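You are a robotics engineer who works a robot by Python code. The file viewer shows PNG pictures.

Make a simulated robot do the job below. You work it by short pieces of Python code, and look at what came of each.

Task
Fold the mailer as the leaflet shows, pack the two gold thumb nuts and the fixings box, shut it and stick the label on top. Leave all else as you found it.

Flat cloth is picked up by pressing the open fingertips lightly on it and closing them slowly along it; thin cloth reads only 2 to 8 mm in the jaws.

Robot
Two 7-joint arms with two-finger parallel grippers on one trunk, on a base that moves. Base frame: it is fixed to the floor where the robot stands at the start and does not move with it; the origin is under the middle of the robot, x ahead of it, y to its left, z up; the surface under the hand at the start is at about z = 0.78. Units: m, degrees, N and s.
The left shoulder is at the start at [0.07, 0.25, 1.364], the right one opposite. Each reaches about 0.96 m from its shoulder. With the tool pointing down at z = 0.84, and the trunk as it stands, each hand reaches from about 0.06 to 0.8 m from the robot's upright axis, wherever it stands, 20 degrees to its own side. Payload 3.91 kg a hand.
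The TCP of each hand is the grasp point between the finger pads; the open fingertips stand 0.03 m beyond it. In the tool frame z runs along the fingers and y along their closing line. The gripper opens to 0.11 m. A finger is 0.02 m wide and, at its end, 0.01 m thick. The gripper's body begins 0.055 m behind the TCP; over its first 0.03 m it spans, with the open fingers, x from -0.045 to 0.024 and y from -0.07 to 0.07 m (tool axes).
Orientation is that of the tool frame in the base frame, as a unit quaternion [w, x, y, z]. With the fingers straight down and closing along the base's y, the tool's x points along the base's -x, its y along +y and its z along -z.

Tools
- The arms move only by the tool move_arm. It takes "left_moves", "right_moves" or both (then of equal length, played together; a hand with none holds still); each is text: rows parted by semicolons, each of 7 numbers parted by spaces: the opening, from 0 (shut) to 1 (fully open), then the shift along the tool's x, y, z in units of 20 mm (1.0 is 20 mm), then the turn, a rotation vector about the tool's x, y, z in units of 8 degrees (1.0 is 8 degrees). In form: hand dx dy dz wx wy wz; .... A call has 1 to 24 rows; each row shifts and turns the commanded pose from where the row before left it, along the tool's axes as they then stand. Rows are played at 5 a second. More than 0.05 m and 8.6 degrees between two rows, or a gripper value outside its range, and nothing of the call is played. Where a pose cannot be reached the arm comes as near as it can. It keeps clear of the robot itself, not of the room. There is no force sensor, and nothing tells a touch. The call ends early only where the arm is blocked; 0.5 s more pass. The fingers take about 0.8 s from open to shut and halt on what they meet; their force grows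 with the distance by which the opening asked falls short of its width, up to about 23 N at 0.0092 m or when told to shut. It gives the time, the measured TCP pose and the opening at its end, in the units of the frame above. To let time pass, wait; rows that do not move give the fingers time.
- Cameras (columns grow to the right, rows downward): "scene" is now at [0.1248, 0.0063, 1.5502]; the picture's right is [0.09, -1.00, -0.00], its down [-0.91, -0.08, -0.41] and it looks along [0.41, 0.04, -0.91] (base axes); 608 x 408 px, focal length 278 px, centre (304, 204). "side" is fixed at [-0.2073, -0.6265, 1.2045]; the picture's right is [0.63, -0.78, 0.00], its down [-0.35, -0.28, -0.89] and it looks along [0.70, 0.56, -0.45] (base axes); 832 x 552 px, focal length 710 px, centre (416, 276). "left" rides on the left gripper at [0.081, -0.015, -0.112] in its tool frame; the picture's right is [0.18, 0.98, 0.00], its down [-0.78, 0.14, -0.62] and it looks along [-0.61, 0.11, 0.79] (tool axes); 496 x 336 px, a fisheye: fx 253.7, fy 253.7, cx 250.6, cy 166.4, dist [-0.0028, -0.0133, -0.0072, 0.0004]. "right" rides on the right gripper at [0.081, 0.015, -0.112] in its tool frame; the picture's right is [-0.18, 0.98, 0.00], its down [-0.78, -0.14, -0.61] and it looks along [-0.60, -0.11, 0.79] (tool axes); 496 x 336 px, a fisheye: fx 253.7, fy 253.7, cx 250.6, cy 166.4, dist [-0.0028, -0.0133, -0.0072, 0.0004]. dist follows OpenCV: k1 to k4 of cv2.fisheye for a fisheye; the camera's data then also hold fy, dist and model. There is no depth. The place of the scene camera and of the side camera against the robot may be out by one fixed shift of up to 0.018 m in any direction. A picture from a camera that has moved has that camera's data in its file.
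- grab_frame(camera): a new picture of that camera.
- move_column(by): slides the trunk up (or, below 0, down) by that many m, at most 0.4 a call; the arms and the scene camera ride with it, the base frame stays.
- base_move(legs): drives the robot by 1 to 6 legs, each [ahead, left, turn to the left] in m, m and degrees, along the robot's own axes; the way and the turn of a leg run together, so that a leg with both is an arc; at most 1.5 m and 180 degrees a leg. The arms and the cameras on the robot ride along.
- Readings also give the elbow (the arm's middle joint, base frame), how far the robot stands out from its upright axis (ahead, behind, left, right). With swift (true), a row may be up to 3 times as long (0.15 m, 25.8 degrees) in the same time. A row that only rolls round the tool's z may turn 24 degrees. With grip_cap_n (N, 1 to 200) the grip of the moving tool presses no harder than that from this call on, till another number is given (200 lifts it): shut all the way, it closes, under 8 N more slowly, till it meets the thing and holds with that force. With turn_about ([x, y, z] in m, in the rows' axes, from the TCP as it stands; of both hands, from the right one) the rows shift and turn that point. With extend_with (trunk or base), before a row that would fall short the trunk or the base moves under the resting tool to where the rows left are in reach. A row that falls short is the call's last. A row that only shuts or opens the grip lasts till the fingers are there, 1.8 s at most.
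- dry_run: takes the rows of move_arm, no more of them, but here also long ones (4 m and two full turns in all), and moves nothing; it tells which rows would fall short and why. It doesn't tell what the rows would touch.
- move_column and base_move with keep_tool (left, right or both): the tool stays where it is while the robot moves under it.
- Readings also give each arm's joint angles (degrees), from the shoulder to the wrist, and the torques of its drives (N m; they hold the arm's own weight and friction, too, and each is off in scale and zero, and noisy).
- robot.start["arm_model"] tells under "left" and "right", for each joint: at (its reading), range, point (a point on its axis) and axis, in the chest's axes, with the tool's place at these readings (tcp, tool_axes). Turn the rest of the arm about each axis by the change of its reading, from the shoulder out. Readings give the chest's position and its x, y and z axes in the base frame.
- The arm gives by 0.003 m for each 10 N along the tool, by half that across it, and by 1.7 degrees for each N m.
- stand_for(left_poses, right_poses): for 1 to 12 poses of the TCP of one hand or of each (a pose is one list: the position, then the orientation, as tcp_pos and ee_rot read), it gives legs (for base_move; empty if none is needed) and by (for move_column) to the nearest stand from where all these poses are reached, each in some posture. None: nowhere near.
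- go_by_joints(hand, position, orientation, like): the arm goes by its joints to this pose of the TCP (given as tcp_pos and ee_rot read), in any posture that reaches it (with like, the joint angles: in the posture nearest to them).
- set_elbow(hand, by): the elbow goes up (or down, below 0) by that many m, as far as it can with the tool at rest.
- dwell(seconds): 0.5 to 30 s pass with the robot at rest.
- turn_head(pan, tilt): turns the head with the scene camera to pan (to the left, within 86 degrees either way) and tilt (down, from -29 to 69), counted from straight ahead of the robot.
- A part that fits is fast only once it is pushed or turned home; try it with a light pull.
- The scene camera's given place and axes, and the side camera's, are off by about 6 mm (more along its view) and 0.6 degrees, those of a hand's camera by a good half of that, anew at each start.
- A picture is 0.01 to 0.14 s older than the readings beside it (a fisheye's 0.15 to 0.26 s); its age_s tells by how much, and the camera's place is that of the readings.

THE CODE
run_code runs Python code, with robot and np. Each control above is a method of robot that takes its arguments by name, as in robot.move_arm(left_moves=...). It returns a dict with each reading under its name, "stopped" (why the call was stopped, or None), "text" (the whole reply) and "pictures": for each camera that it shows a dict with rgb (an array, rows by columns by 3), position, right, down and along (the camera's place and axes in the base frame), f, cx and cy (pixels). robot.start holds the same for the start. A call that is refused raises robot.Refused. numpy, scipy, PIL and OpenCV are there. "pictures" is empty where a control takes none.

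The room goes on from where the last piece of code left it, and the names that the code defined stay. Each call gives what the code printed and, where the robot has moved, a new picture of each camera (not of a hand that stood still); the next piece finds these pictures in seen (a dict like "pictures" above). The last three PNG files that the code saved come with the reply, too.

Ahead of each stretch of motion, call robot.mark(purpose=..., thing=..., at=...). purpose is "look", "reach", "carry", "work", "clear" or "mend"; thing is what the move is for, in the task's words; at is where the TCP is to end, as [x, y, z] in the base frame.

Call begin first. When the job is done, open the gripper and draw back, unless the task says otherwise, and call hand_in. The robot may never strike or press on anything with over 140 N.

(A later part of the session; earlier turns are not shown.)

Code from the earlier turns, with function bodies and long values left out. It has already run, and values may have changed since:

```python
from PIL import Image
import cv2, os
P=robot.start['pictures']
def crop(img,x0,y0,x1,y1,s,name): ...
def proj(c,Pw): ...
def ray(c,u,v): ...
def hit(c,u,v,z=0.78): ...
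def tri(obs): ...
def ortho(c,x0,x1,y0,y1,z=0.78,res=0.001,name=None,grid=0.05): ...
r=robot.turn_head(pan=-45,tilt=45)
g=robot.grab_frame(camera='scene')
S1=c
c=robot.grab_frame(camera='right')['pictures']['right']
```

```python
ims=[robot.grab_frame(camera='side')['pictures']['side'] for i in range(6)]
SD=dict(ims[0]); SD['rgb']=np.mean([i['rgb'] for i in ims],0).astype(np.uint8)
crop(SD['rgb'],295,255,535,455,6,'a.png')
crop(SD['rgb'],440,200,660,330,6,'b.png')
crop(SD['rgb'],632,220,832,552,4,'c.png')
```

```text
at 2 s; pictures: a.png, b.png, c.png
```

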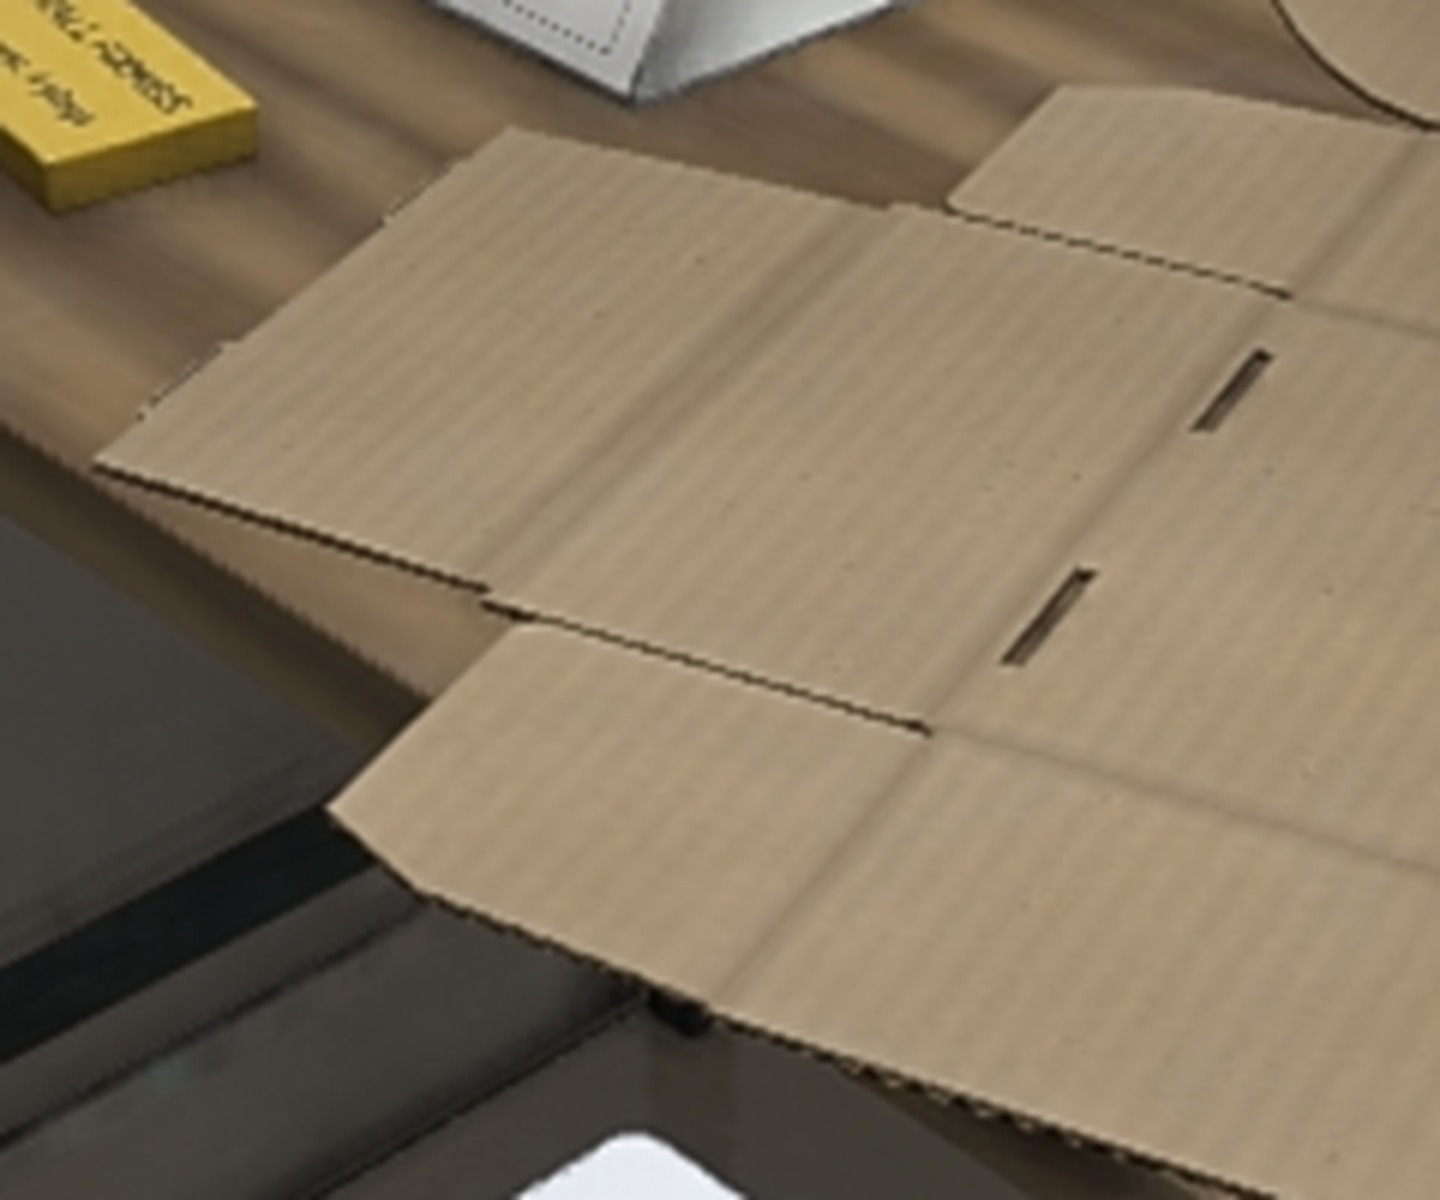

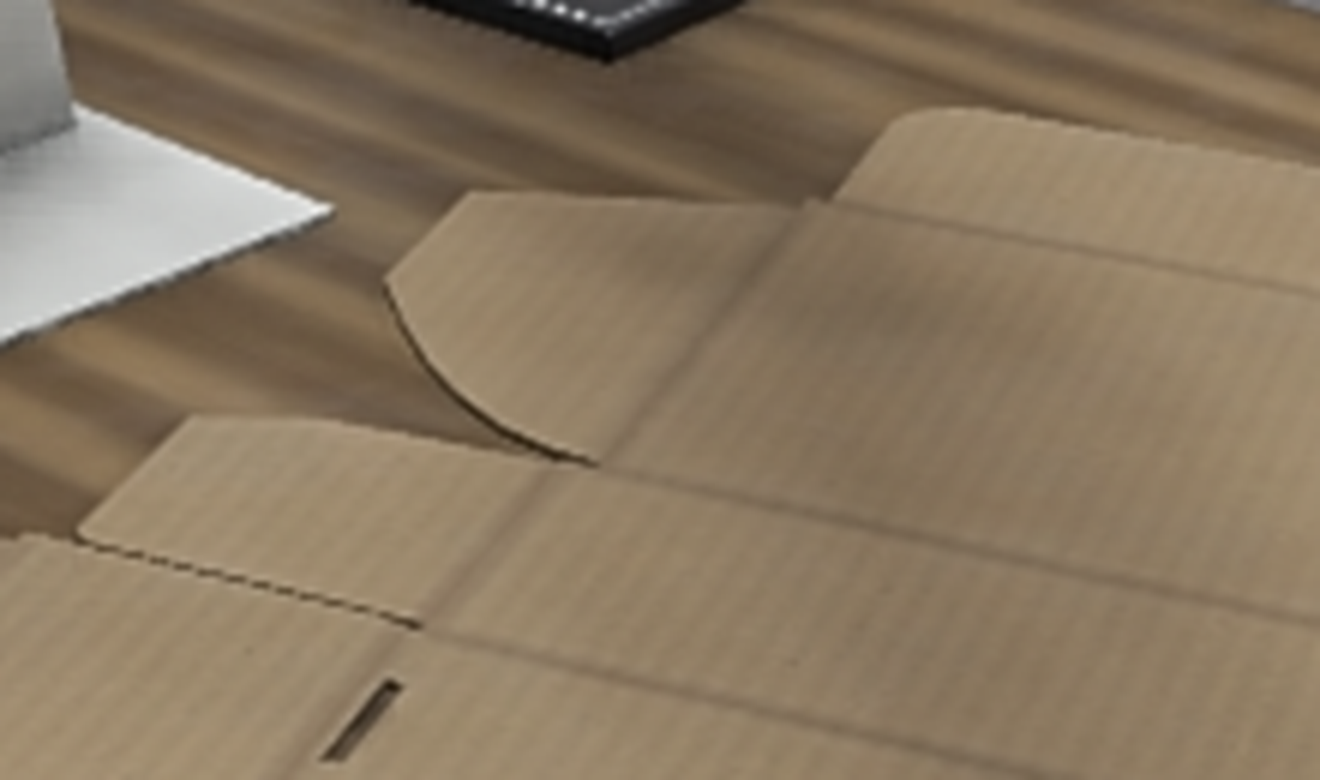

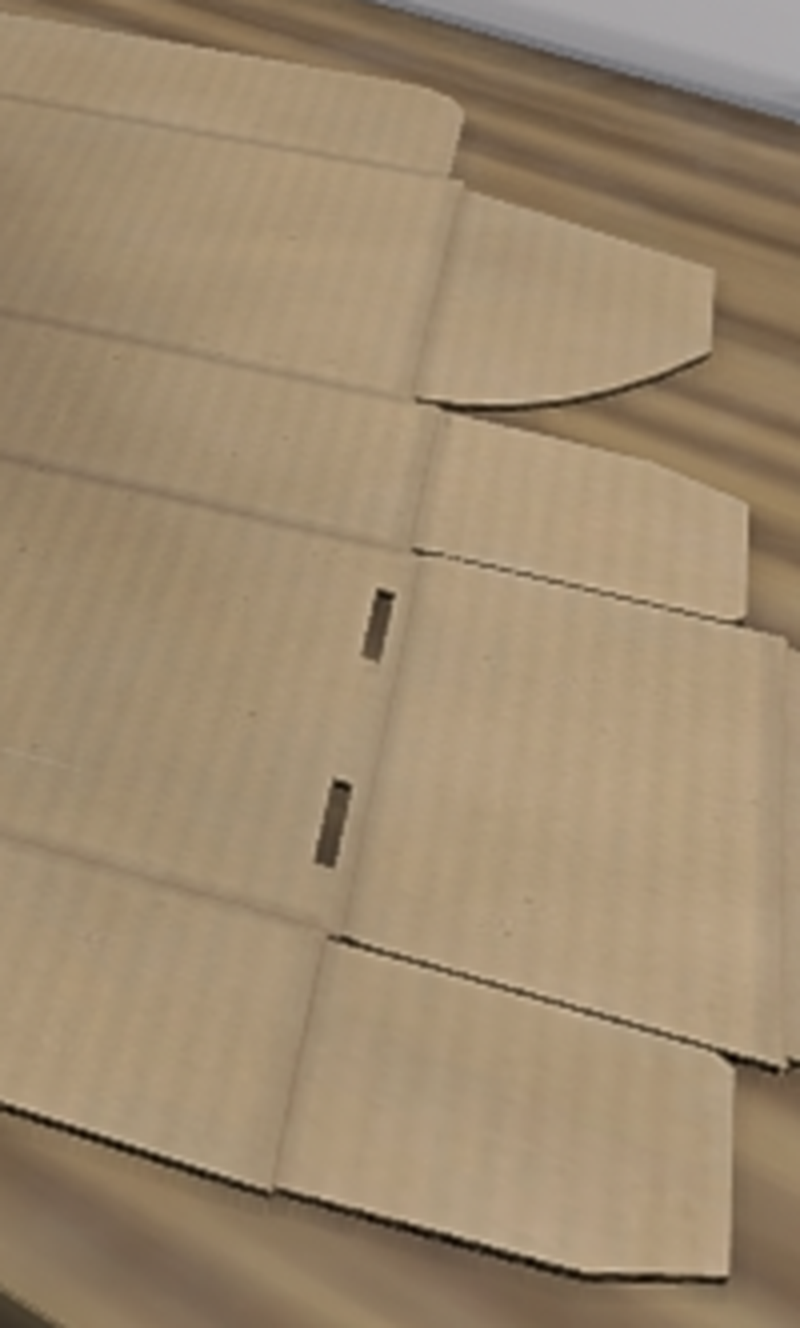

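```python
def orthoF(c,O,yaw,a0,a1,b0,b1,z=0.783,res=0.0005,name=None,grid=0.05):
    ca,sa=np.cos(np.radians(yaw)),np.sin(np.radians(yaw))
    As=np.arange(a1,a0,-res); Bs=np.arange(b1,b0,-res)
    A,B=np.meshgrid(As,Bs,indexing='ij')
    X=O[0]+ca*A-sa*B; Y=O[1]+sa*A+ca*B
    uv=(proj(c,np.stack([X,Y,np.full_like(X,z)],-1))-0.5).astype(np.float32)
    im=np.ascontiguousarray(cv2.remap(c['rgb'],uv[...,0],uv[...,1],cv2.INTER_CUBIC))
    if grid:
        for gx in np.arange(np.ceil(a0/grid)*grid,a1,grid):
            r=int(round((a1-gx)/res)); cv2.putText(im,'%.2f'%gx,(0,r),0,0.4,(255,255,0),1)
            for gy in np.arange(np.ceil(b0/grid)*grid,b1,grid):
                q=int(round((b1-gy)/res)); cv2.drawMarker(im,(q,r),(0,255,255),0,7,1)
        for gy in np.arange(np.ceil(b0/grid)*grid,b1,grid):
            q=int(round((b1-gy)/res)); cv2.putText(im,'%.2f'%gy,(q-15,12),0,0.4,(255,255,0),1)
    if name: Image.fromarray(im).save(name)
    return im
orthoF(SD,(0.401,-0.378),11.5,-0.2,0.45,-0.35,0.35,name='a.png');
orthoF(S1,(0.401,-0.378),11.5,-0.2,0.45,-0.35,0.35,name='b.png');
```

```text
at 2 s; pictures: a.png, b.png
```

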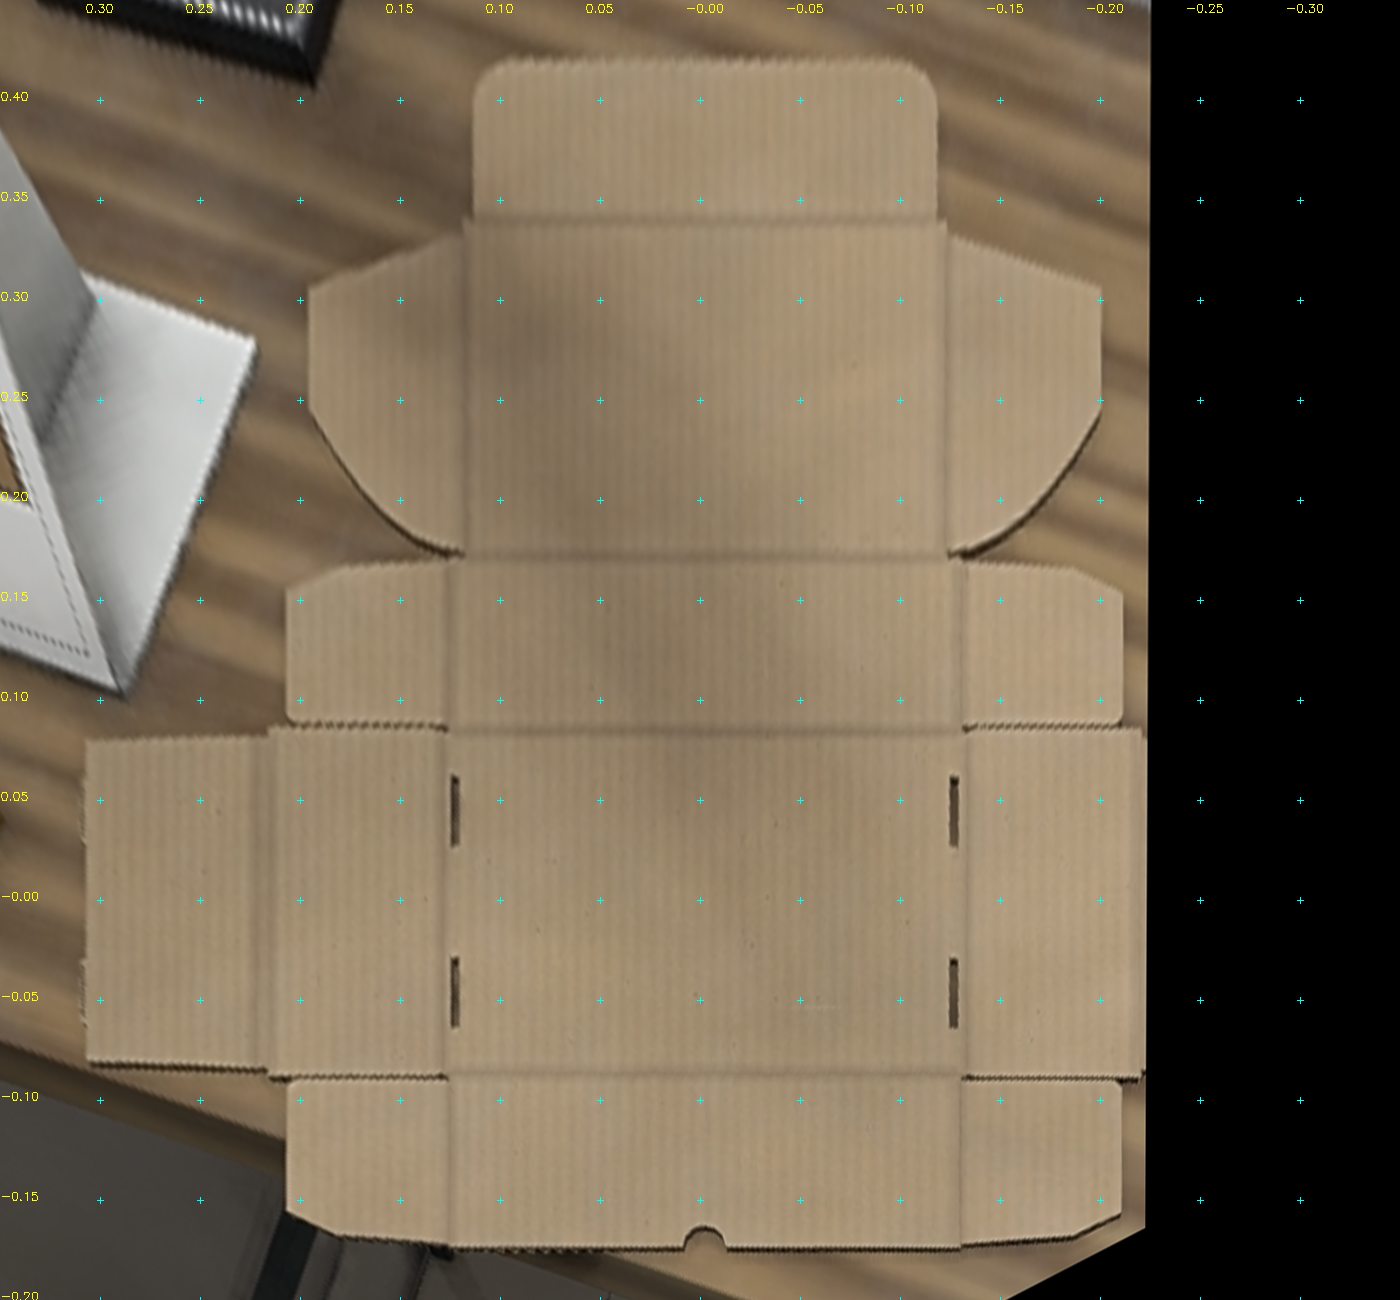

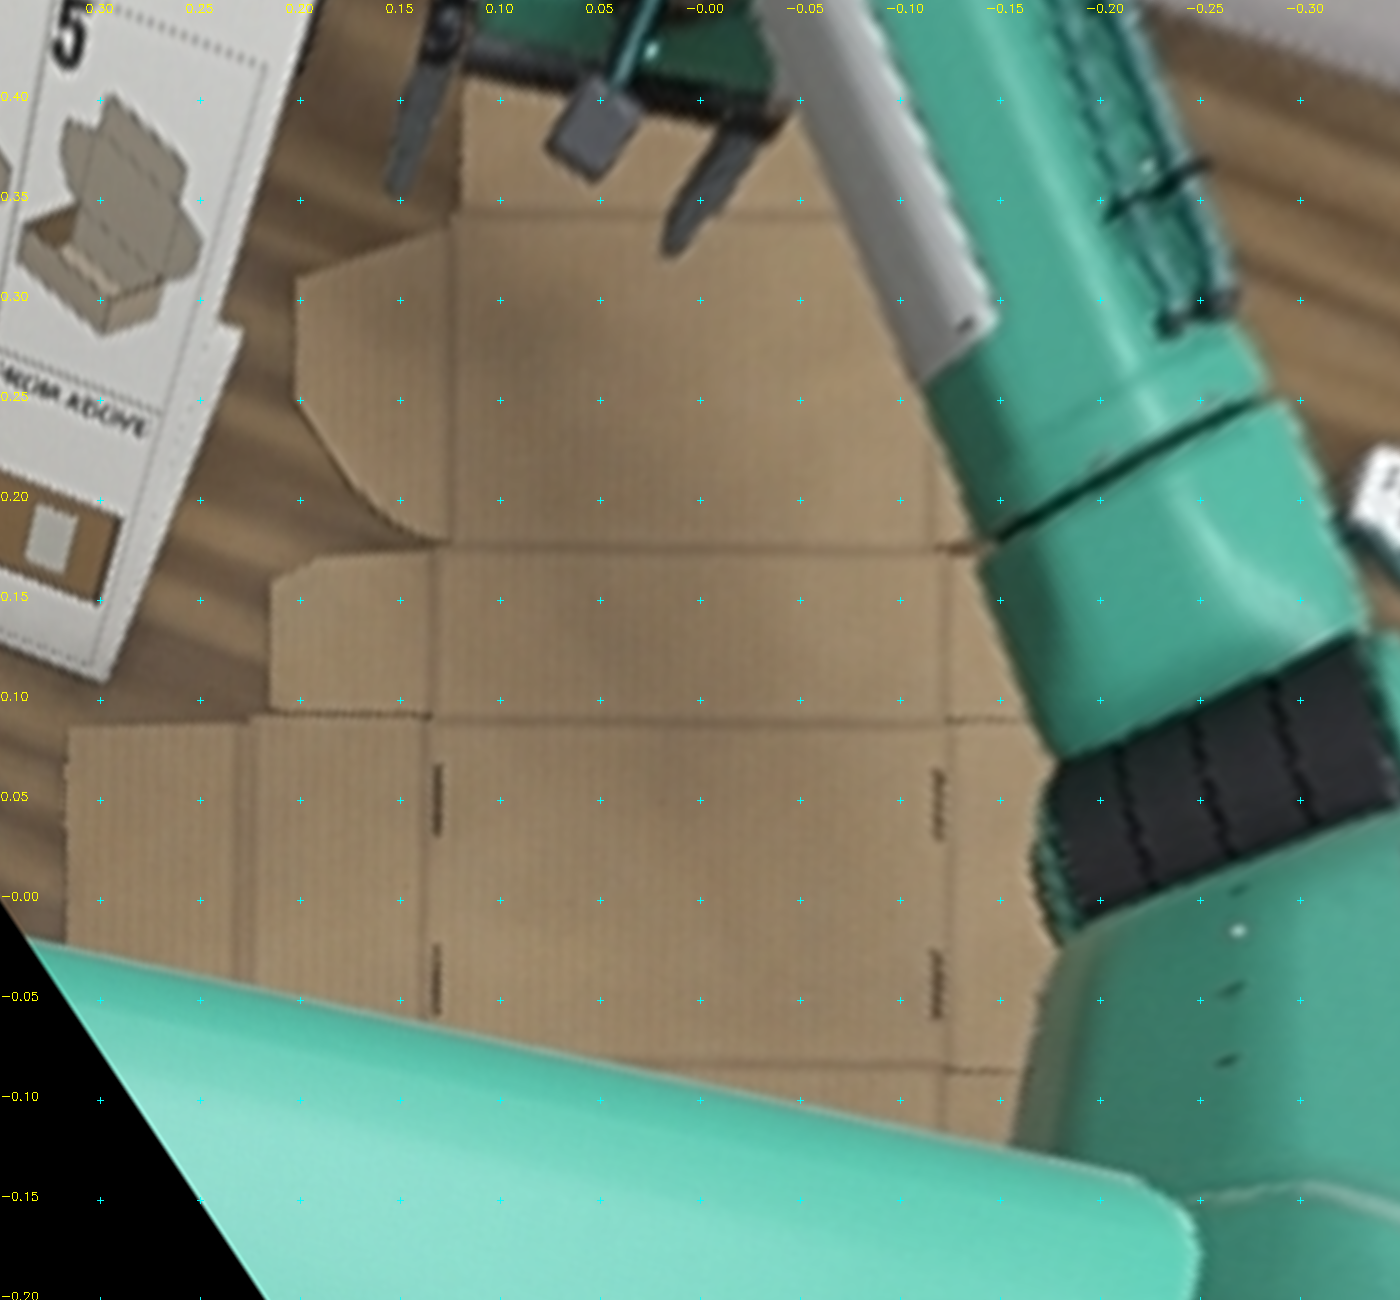

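```python
im=SD['rgb'].astype(float)
im=(255*(im/255)**0.6).astype(np.uint8)
crop(im,0,230,620,552,2,'a.png')
for z in [0.2,0.3,0.4,0.5,0.6,0.7,0.78,0.9]:
    print(z,hit(SD,401,443,z).round(3),hit(SD,226,552,z).round(3),hit(SD,555,552,z).round(3))
print('leg foot',hit(SD,213,546,0).round(3))
print('table corner',hit(SD,116,209,0.78).round(3))
im=(255*(S1['rgb']/255.)**0.6).astype(np.uint8)
crop(im,300,100,608,408,3,'b.png')
```

```text
0.2 [0.71  0.155 0.2  ] [0.289 0.208 0.2  ] [ 0.656 -0.248  0.2  ]
0.3 [0.619 0.077 0.3  ] [0.24  0.125 0.3  ] [ 0.57  -0.285  0.3  ]
0.4 [ 0.528 -0.001  0.4  ] [0.19  0.042 0.4  ] [ 0.484 -0.323  0.4  ]
0.5 [ 0.436 -0.079  0.5  ] [ 0.141 -0.041  0.5  ] [ 0.398 -0.361  0.5  ]
0.6 [ 0.345 -0.156  0.6  ] [ 0.092 -0.124  0.6  ] [ 0.312 -0.399  0.6  ]
0.7 [ 0.254 -0.234  0.7  ] [ 0.042 -0.207  0.7  ] [ 0.226 -0.436  0.7  ]
0.78 [ 0.181 -0.296  0.78 ] [ 0.003 -0.274  0.78 ] [ 0.158 -0.466  0.78 ]
0.9 [ 0.071 -0.39   0.9  ] [-0.057 -0.374  0.9  ] [ 0.055 -0.512  0.9  ]
leg foot [0.381 0.409 0.   ]
table corner [0.335 0.444 0.78 ]
at 2 s; pictures: a.png, b.png
```

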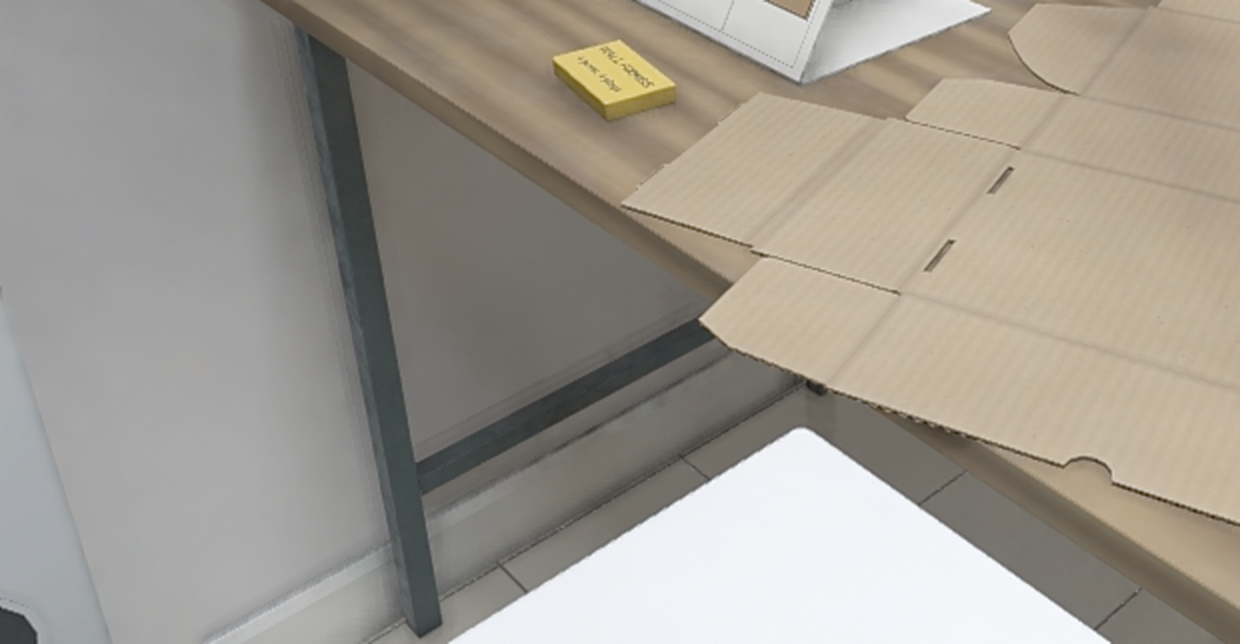

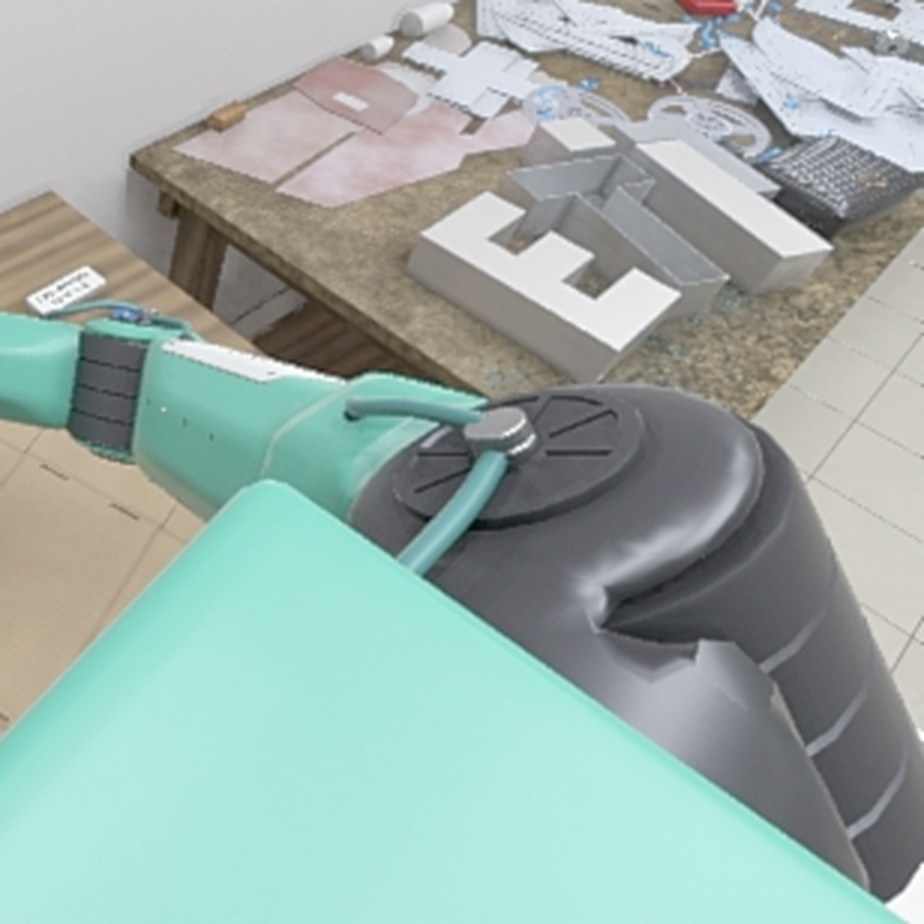

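```python
from scipy.spatial.transform import Rotation as Rot, Slerp
for z in [0.3,0.5,0.7,0.78]: print(z,hit(S1,605,402,z).round(3))
print('skirting',hit(SD,250,511,0).round(3),hit(SD,340,458,0).round(3),hit(SD,400,425,0).round(3))
def q2R(q): return Rot.from_quat([q[1],q[2],q[3],q[0]])
def R2q(R):
    x,y,z,w=R.as_quat(); return [w,x,y,z]
def Rz(a): return Rot.from_euler('z',a,degrees=True)
def Ry(a): return Rot.from_euler('y',a,degrees=True)
def Rx(a): return Rot.from_euler('x',a,degrees=True)
DOWN=q2R([0,0,1,0])
LAST={'r':r}
CMD={}
def sync(h,rr=None):
    rr=rr or LAST['r']
    g=CMD[h][2] if h in CMD else 1.0
    CMD[h]=[np.array(rr[h+'_tcp_pos'],float),q2R(rr[h+'_ee_rot']),g]
sync('left');sync('right')
def rows_from(start,poses):
    p,R,_=start; out=[]
    for p2,R2,g in poses:
        d=R.inv().apply(np.array(p2)-p)/0.02
        w=np.degrees((R.inv()*R2).as_rotvec())/8
        out.append('%.4f %.4f %.4f %.4f %.4f %.4f %.4f'%(g,*d,*w)); p,R=np.array(p2,float),R2
    return '; '.join(out)
def seg(a,b,step=0.035,astep=7.0,n=None):
    if n is None:
        n=int(max(1,np.ceil(max(np.linalg.norm(np.array(b[0])-a[0])/step,np.degrees((a[1].inv()*b[1]).magnitude())/astep)-1e-6)))
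    sl=Slerp([0,1],Rot.concatenate([a[1],b[1]]))
    return [[np.array(a[0])+(np.array(b[0])-a[0])*t,sl(t),a[2]+(b[2]-a[2])*t] for t in np.arange(1,n+1)/n]
poses=seg(CMD['left'],[np.array([0.28,0.03,1.0]),Rz(-70)*DOWN,1.0])
d=robot.dry_run(left_moves=rows_from(CMD['left'],poses)); print(d)
```

```text
0.3 [-0.535 -1.035  0.3  ]
0.5 [-0.432 -0.884  0.5  ]
0.7 [-0.329 -0.733  0.7  ]
0.78 [-0.288 -0.673  0.78 ]
skirting [0.496 0.427 0.   ] [0.754 0.393 0.   ] [0.948 0.359 0.   ]
{'stopped': None, 'text': 'every row is in reach', 'every row is in reach': '', 'pictures': {}}
at 2 s; pictures: scene, side
```

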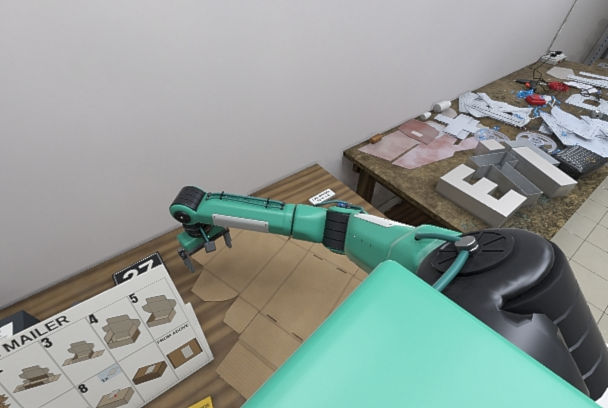

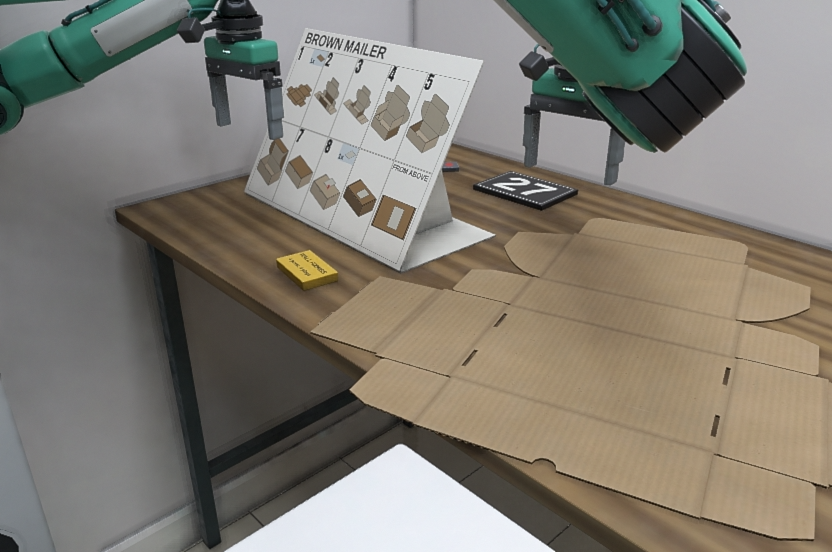

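```python
def play(L=None,R=None,dry=False,quiet=False,**kw):
    n=max(len(L or []),len(R or []))
    if L and len(L)<n: L=L+[L[-1]]*(n-len(L))
    if R and len(R)<n: R=R+[R[-1]]*(n-len(R))
    res=None
    st={h:list(CMD[h]) for h in CMD}
    if dry and n>24: print('dry: only first 24 of',n); n=24
    for i in range(0,n,24):
        a={}
        if L: a['left_moves']=rows_from(st['left'],L[i:i+24])
        if R: a['right_moves']=rows_from(st['right'],R[i:i+24])
        if dry:
            res=robot.dry_run(**a); print(res['text']); return res
        res=robot.move_arm(**a,**kw); LAST['r']=res
        if L: st['left']=list(L[i:i+24][-1]); CMD['left']=st['left']
        if R: st['right']=list(R[i:i+24][-1]); CMD['right']=st['right']
        if res['stopped']:
            print('STOPPED',res['stopped']); print(res['text']); break
    if not quiet: show(res)
    return res
def show(res):
    print('t',res['time'],'chest z',res['chest position'][2])
    for h in ('left','right'):
        p=np.array(res[h+'_tcp_pos']); R=q2R(res[h+'_ee_rot'])
        print(h,p.round(4),'err mm',((p-CMD[h][0])*1000).round(1),'deg',np.degrees((R*CMD[h][1].inv()).as_rotvec()).round(1),'w',res[h+'_grip_width'],'q',res[h+'_joint angles'],'elb',res[h+'_elbow'],'tq',res[h+'_joint torques'])
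tgt=[np.array([0.30,-0.22,1.0]),Rz(-100)*DOWN,1.0]
poses=seg(CMD['right'],tgt,step=0.04,astep=8)
play(R=poses,dry=True)
robot.mark(purpose="look",thing="floor room beside the mailer",at=list(tgt[0]))
r=play(R=poses)
```

```text
every row is in reach
t 5.3 chest z 1.3632
left [0.4424 0.2356 0.9611] err mm [-0.1 -0.4  0. ] deg [0. 0. 0.] w 0.1101 q [10.3, 27.1, -23.1, 118.8, 32.0, -114.3, 35.2] elb [0.1487, 0.4249, 1.0106] tq [11.51, 6.58, 4.42, 6.49, 0.06, -0.11, 0.03]
right [ 0.2984 -0.221   1.0005] err mm [-1.6 -1.   0.5] deg [ 0.2 -0.   0.2] w 0.1101 q [8.3, 47.0, -40.5, 142.6, 42.7, -108.2, 163.4] elb [0.127, -0.5349, 1.088] tq [8.88, 9.23, 8.2, 5.48, 0.38, -0.18, -0.17]
at 5 s; pictures: scene, right, side
```

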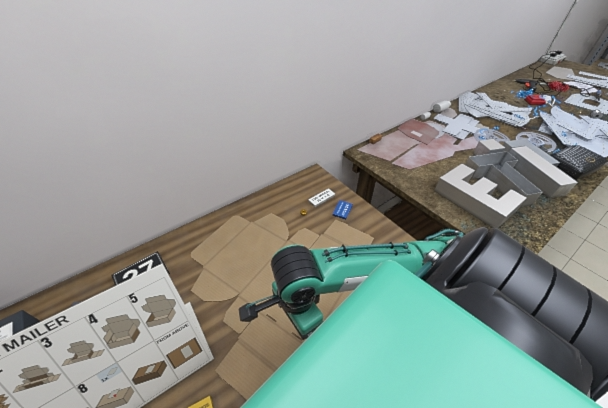

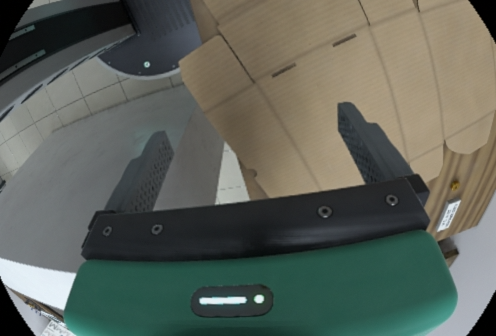

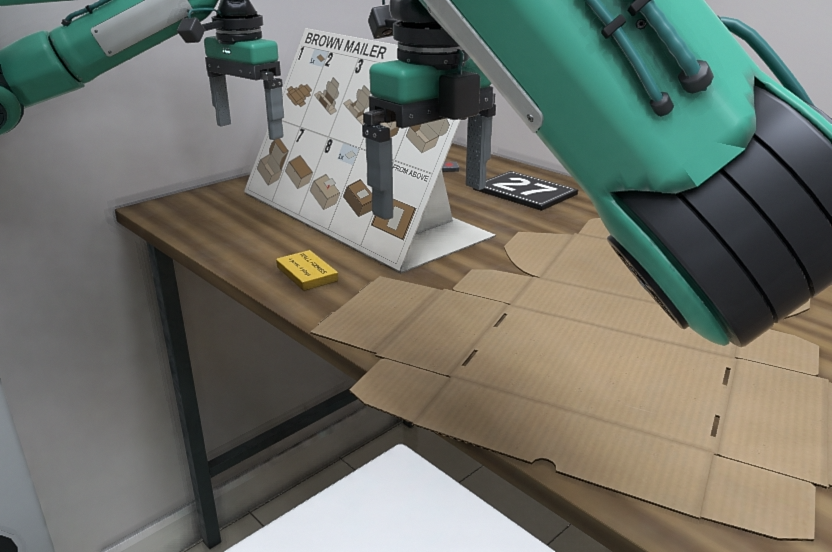

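```python
c=robot.grab_frame(camera='right')['pictures']['right']; R1=c
im=(255*(c['rgb']/255.)**0.7).astype(np.uint8)
crop(im,0,0,300,336,4,'a.png')
S2=robot.grab_frame(camera='scene')['pictures']['scene']
ortho(S2,0.1,0.95,-1.0,0.0,name='b.png');
ortho(c,-0.6,0.6,-1.0,0.3,z=0.0,res=0.0012,name='c.png',grid=0.1);
```

```text
at 5 s; pictures: a.png, b.png, c.png
```

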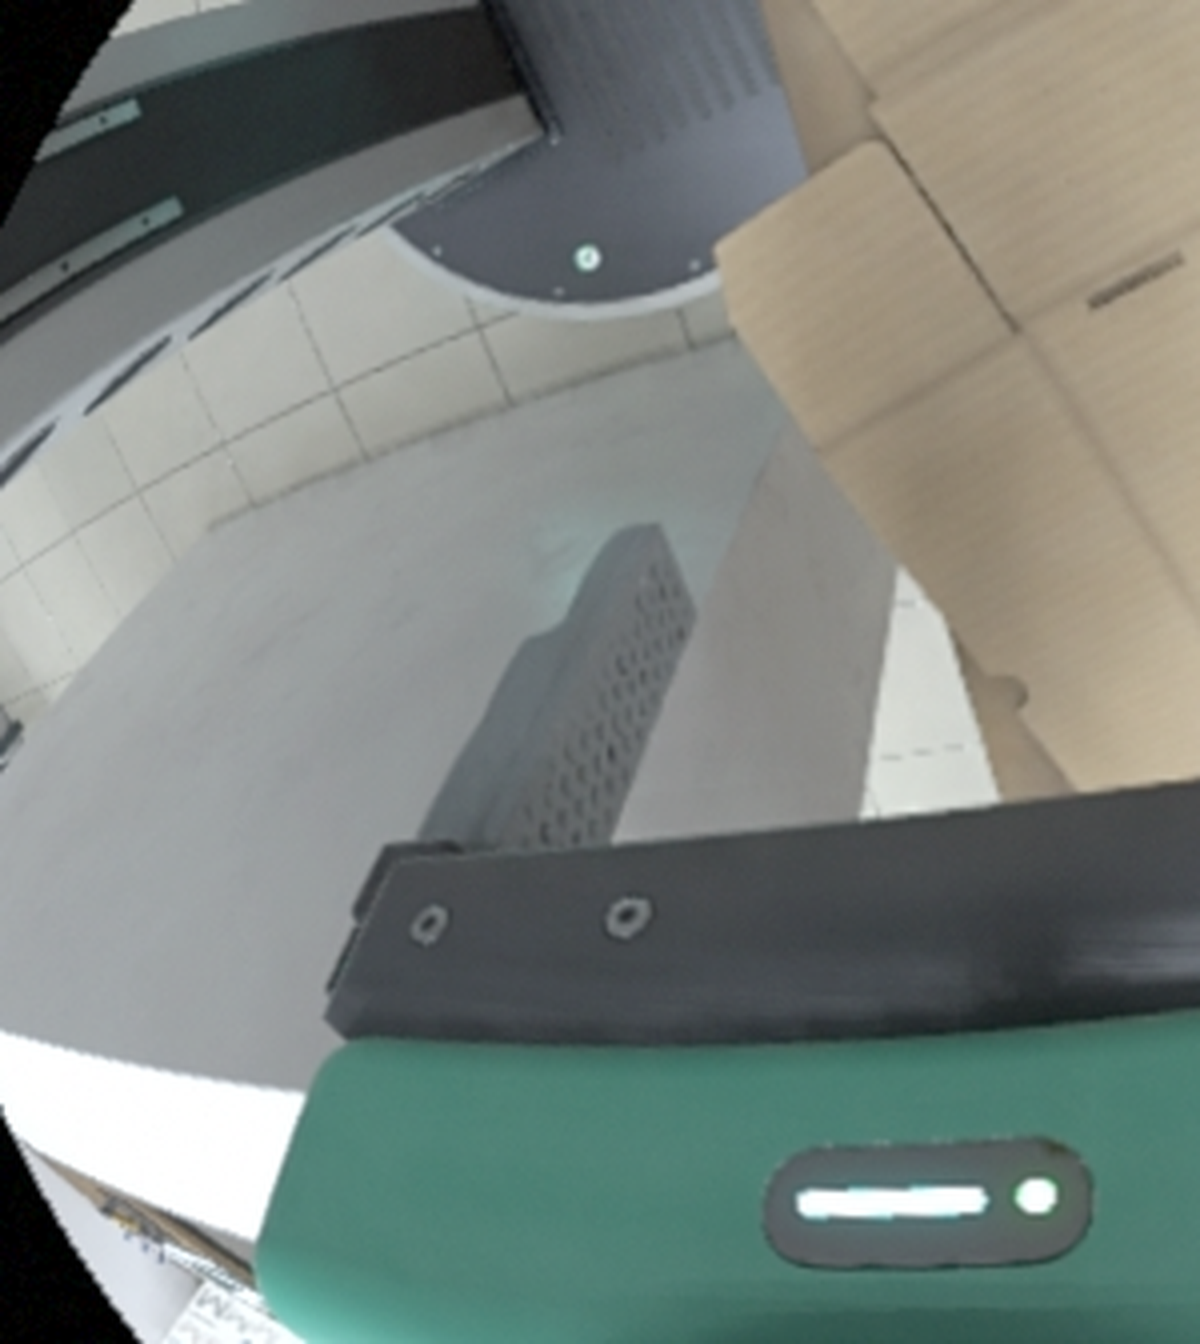

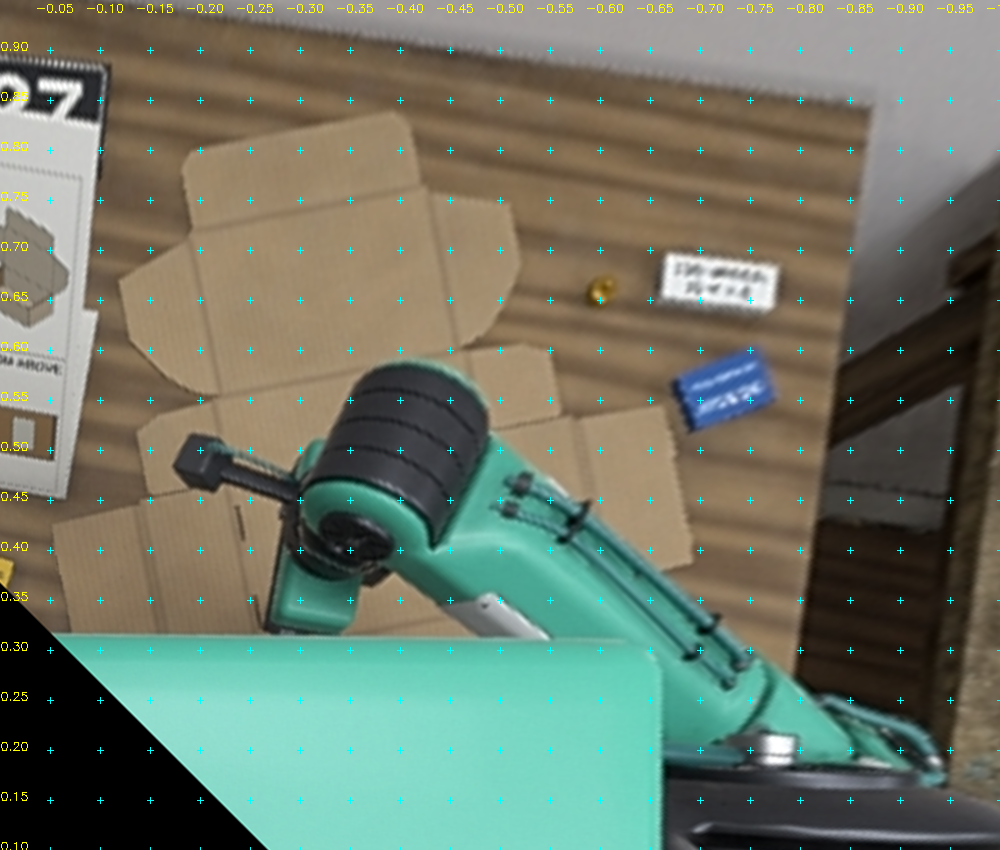

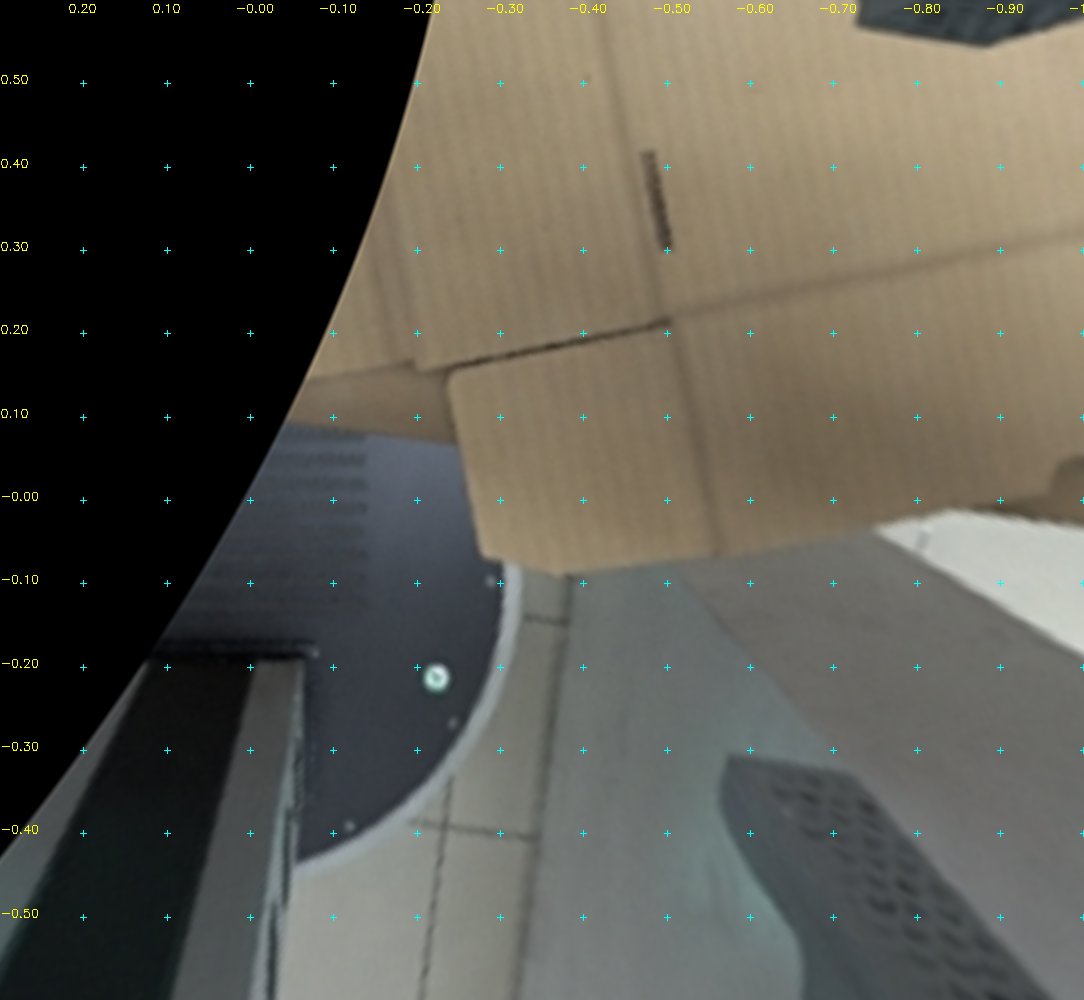

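```python
sc=P['scene']
LF={}
for n,a,b in [('TL',(305,28),(199,83)),('TR',(483,60),(362,115)),('BR',(401,271),(337.5,213))]:
    p,e=tri([(SD,*a),(sc,*b)]); LF[n]=p; print(n,p.round(3),np.round(e,4))
print(tri([(SD,401,443),(R1,0,0)])[0] if False else '')
# blank points seen by three cameras
AM=robot.start['arm_model']
def fk(h,q,chest=None):
    m=AM[h]; Rm=np.eye(3); t=np.zeros(3); pts=[]; axs=[]
    for i in range(7):
        p=Rm@np.array(m['point'][i])+t; a=Rm@np.array(m['axis'][i]); a/=np.linalg.norm(a)
        pts.append(p); axs.append(a)
        dR=Rot.from_rotvec(a*np.radians(q[i]-m['at'][i])).as_matrix()
        Rm=dR@Rm; t=dR@(t-p)+p
    tcp=Rm@np.array(m['tcp'])+t; ax=Rm@np.array(m['tool_axes']).T
    pts=np.array(pts); axs=np.array(axs)
    if chest is not None:
        cp,cR=chest; return cR@tcp+cp,cR@ax,pts@cR.T+cp,axs@cR.T
    return tcp,ax,pts,axs
def chest_of(res): return np.array(res['chest position']),np.array(res['chest axes']).T
for h in ('left','right'):
    o=fk(h,r[h+'_joint angles'],chest_of(r)); print(o[0].round(4),r[h+'_tcp_pos'],o[2][3].round(3),r[h+'_elbow'])
orthoF(R1,(0.401,-0.378),11.5,-0.25,0.35,-0.35,0.35,name='a.png');
```

```text
TL [0.661 0.317 1.041] [0.0007 0.0007]
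TR [ 0.597 -0.09   1.039] [0.0016 0.0016]
BR [ 0.452 -0.067  0.778] [0.0018 0.0018]

[0.4387 0.235  0.9605] [0.4424, 0.2356, 0.9611] [0.151 0.425 1.013] [0.1487, 0.4249, 1.0106]
[ 0.2955 -0.2205  1.    ] [0.2984, -0.221, 1.0005] [ 0.125 -0.534  1.086] [0.127, -0.5349, 1.088]
at 5 s; pictures: a.png
```

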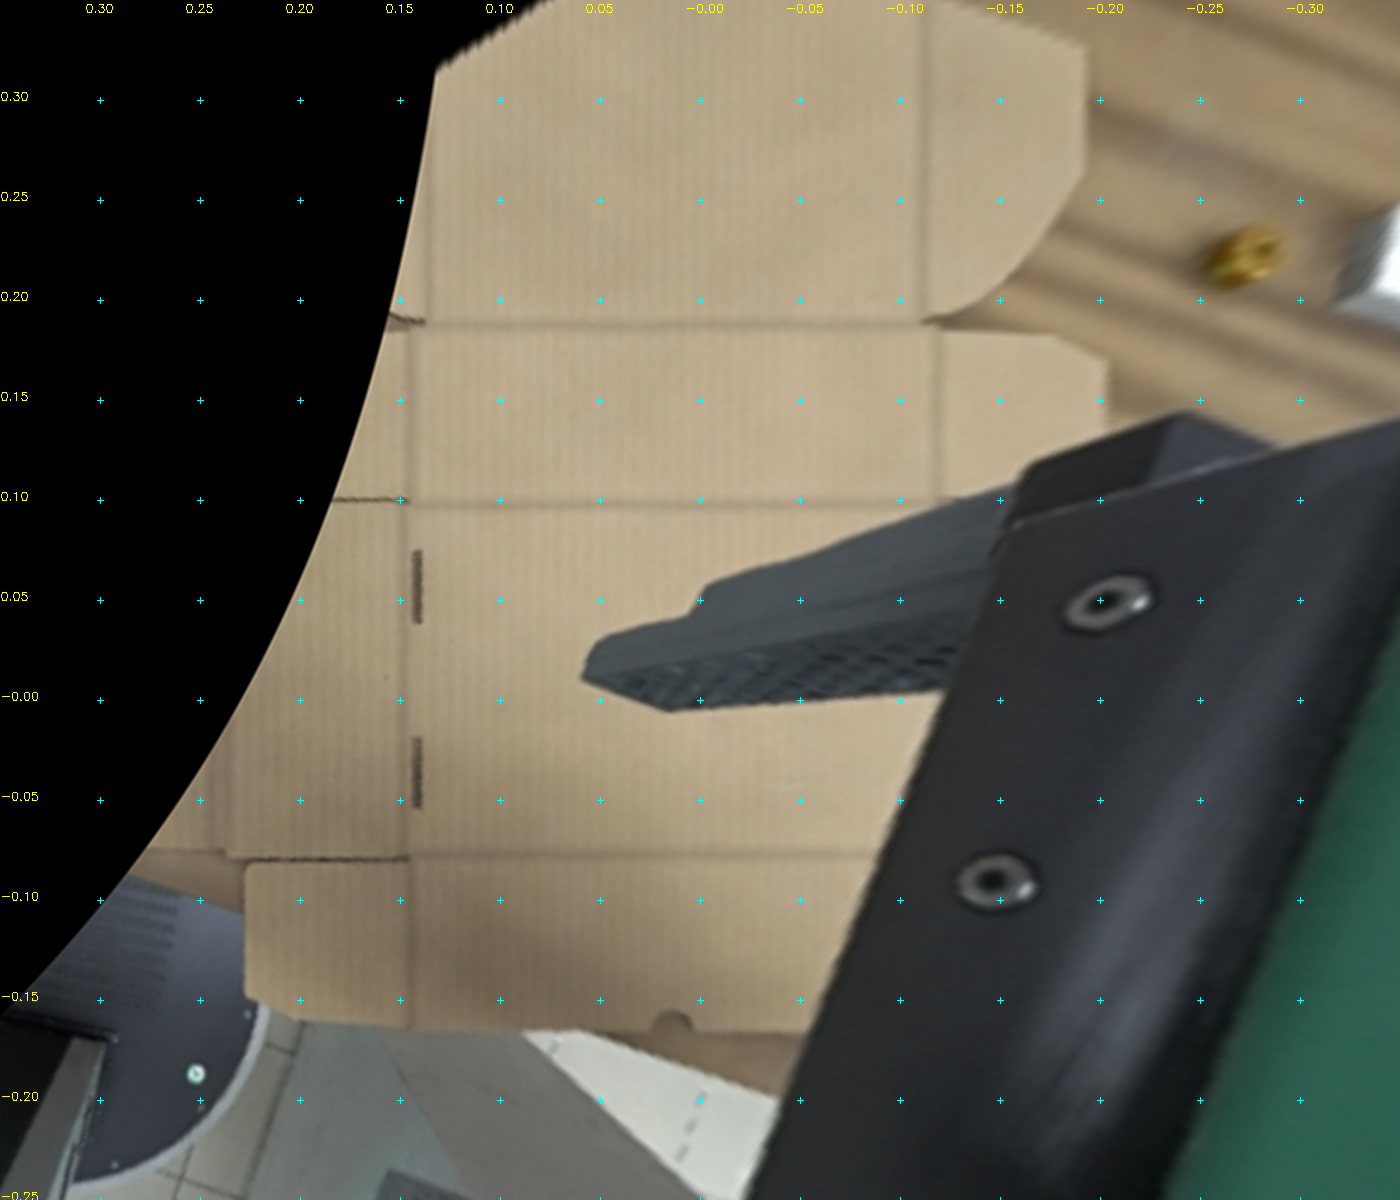

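```python
def avg(cam,n=4):
    ims=[robot.grab_frame(camera=cam)['pictures'][cam] for i in range(n)]
    c=dict(ims[0]); c['rgb']=np.mean([i['rgb'] for i in ims],0).astype(np.uint8); return c
SD2=avg('side'); R1=avg('right'); S2=avg('scene'); L1=avg('left')
def tcp(res,h): return np.array(res[h+'_tcp_pos']),q2R(res[h+'_ee_rot'])
def finger_lines(p,R,w):
    Ls=[]
    for s in (1,-1):
        for z in (0.03,):
            q=[[x,s*y,z] for x,y in [(-.01,w/2),(.01,w/2),(.01,w/2+.01),(-.01,w/2+.01),(-.01,w/2)]]
            Ls.append(p+R.apply(q))
        for x,y in [(-.01,w/2),(.01,w/2),(.01,w/2+.01),(-.01,w/2+.01)]:
            Ls.append(p+R.apply([[x,s*y,0.03],[x,s*y,0.0]]))
    return Ls
def overlay(c,Ls,box,s,name=None,col=(255,0,0),gamma=1.0):
    x0,y0,x1,y1=box
    im=(255*(c['rgb'][y0:y1,x0:x1]/255.)**gamma).astype(np.uint8)
    im=np.ascontiguousarray(np.array(Image.fromarray(im).resize(((x1-x0)*s,(y1-y0)*s),Image.BICUBIC)))
    for L in Ls:
        L=np.asarray(L); 
        Q=np.concatenate([np.linspace(L[i],L[i+1],8) for i in range(len(L)-1)])
        uv=proj(c,Q)
        if (uv[:,0]<-5e3).any() or np.abs(uv).max()>1e4: continue
        uv=(uv-[x0,y0])*s
        cv2.polylines(im,[np.round(uv*8).astype(np.int32)],False,col,1,cv2.LINE_AA,3)
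    if name: Image.fromarray(im).save(name)
    return im
st=robot.start
a=overlay(SD,finger_lines(*tcp(st,'left'),.11),(200,80,300,160),8)
b=overlay(SD,finger_lines(*tcp(st,'right'),.11),(515,120,635,200),8)
c_=overlay(SD2,finger_lines(*tcp(r,'right'),.11),(360,150,500,230),8)
Image.fromarray(np.concatenate([a,b],1)).save('a.png'); Image.fromarray(c_).save('b.png')
a=overlay(R1,finger_lines(*tcp(r,'right'),.11),(110,90,390,190),5,gamma=0.7)
b=overlay(L1,finger_lines(*tcp(r,'left'),.11),(110,90,390,190),5,gamma=0.7)
Image.fromarray(np.concatenate([a,b],0)).save('c.png')
```

```text
at 5 s; pictures: a.png, b.png, c.png
```

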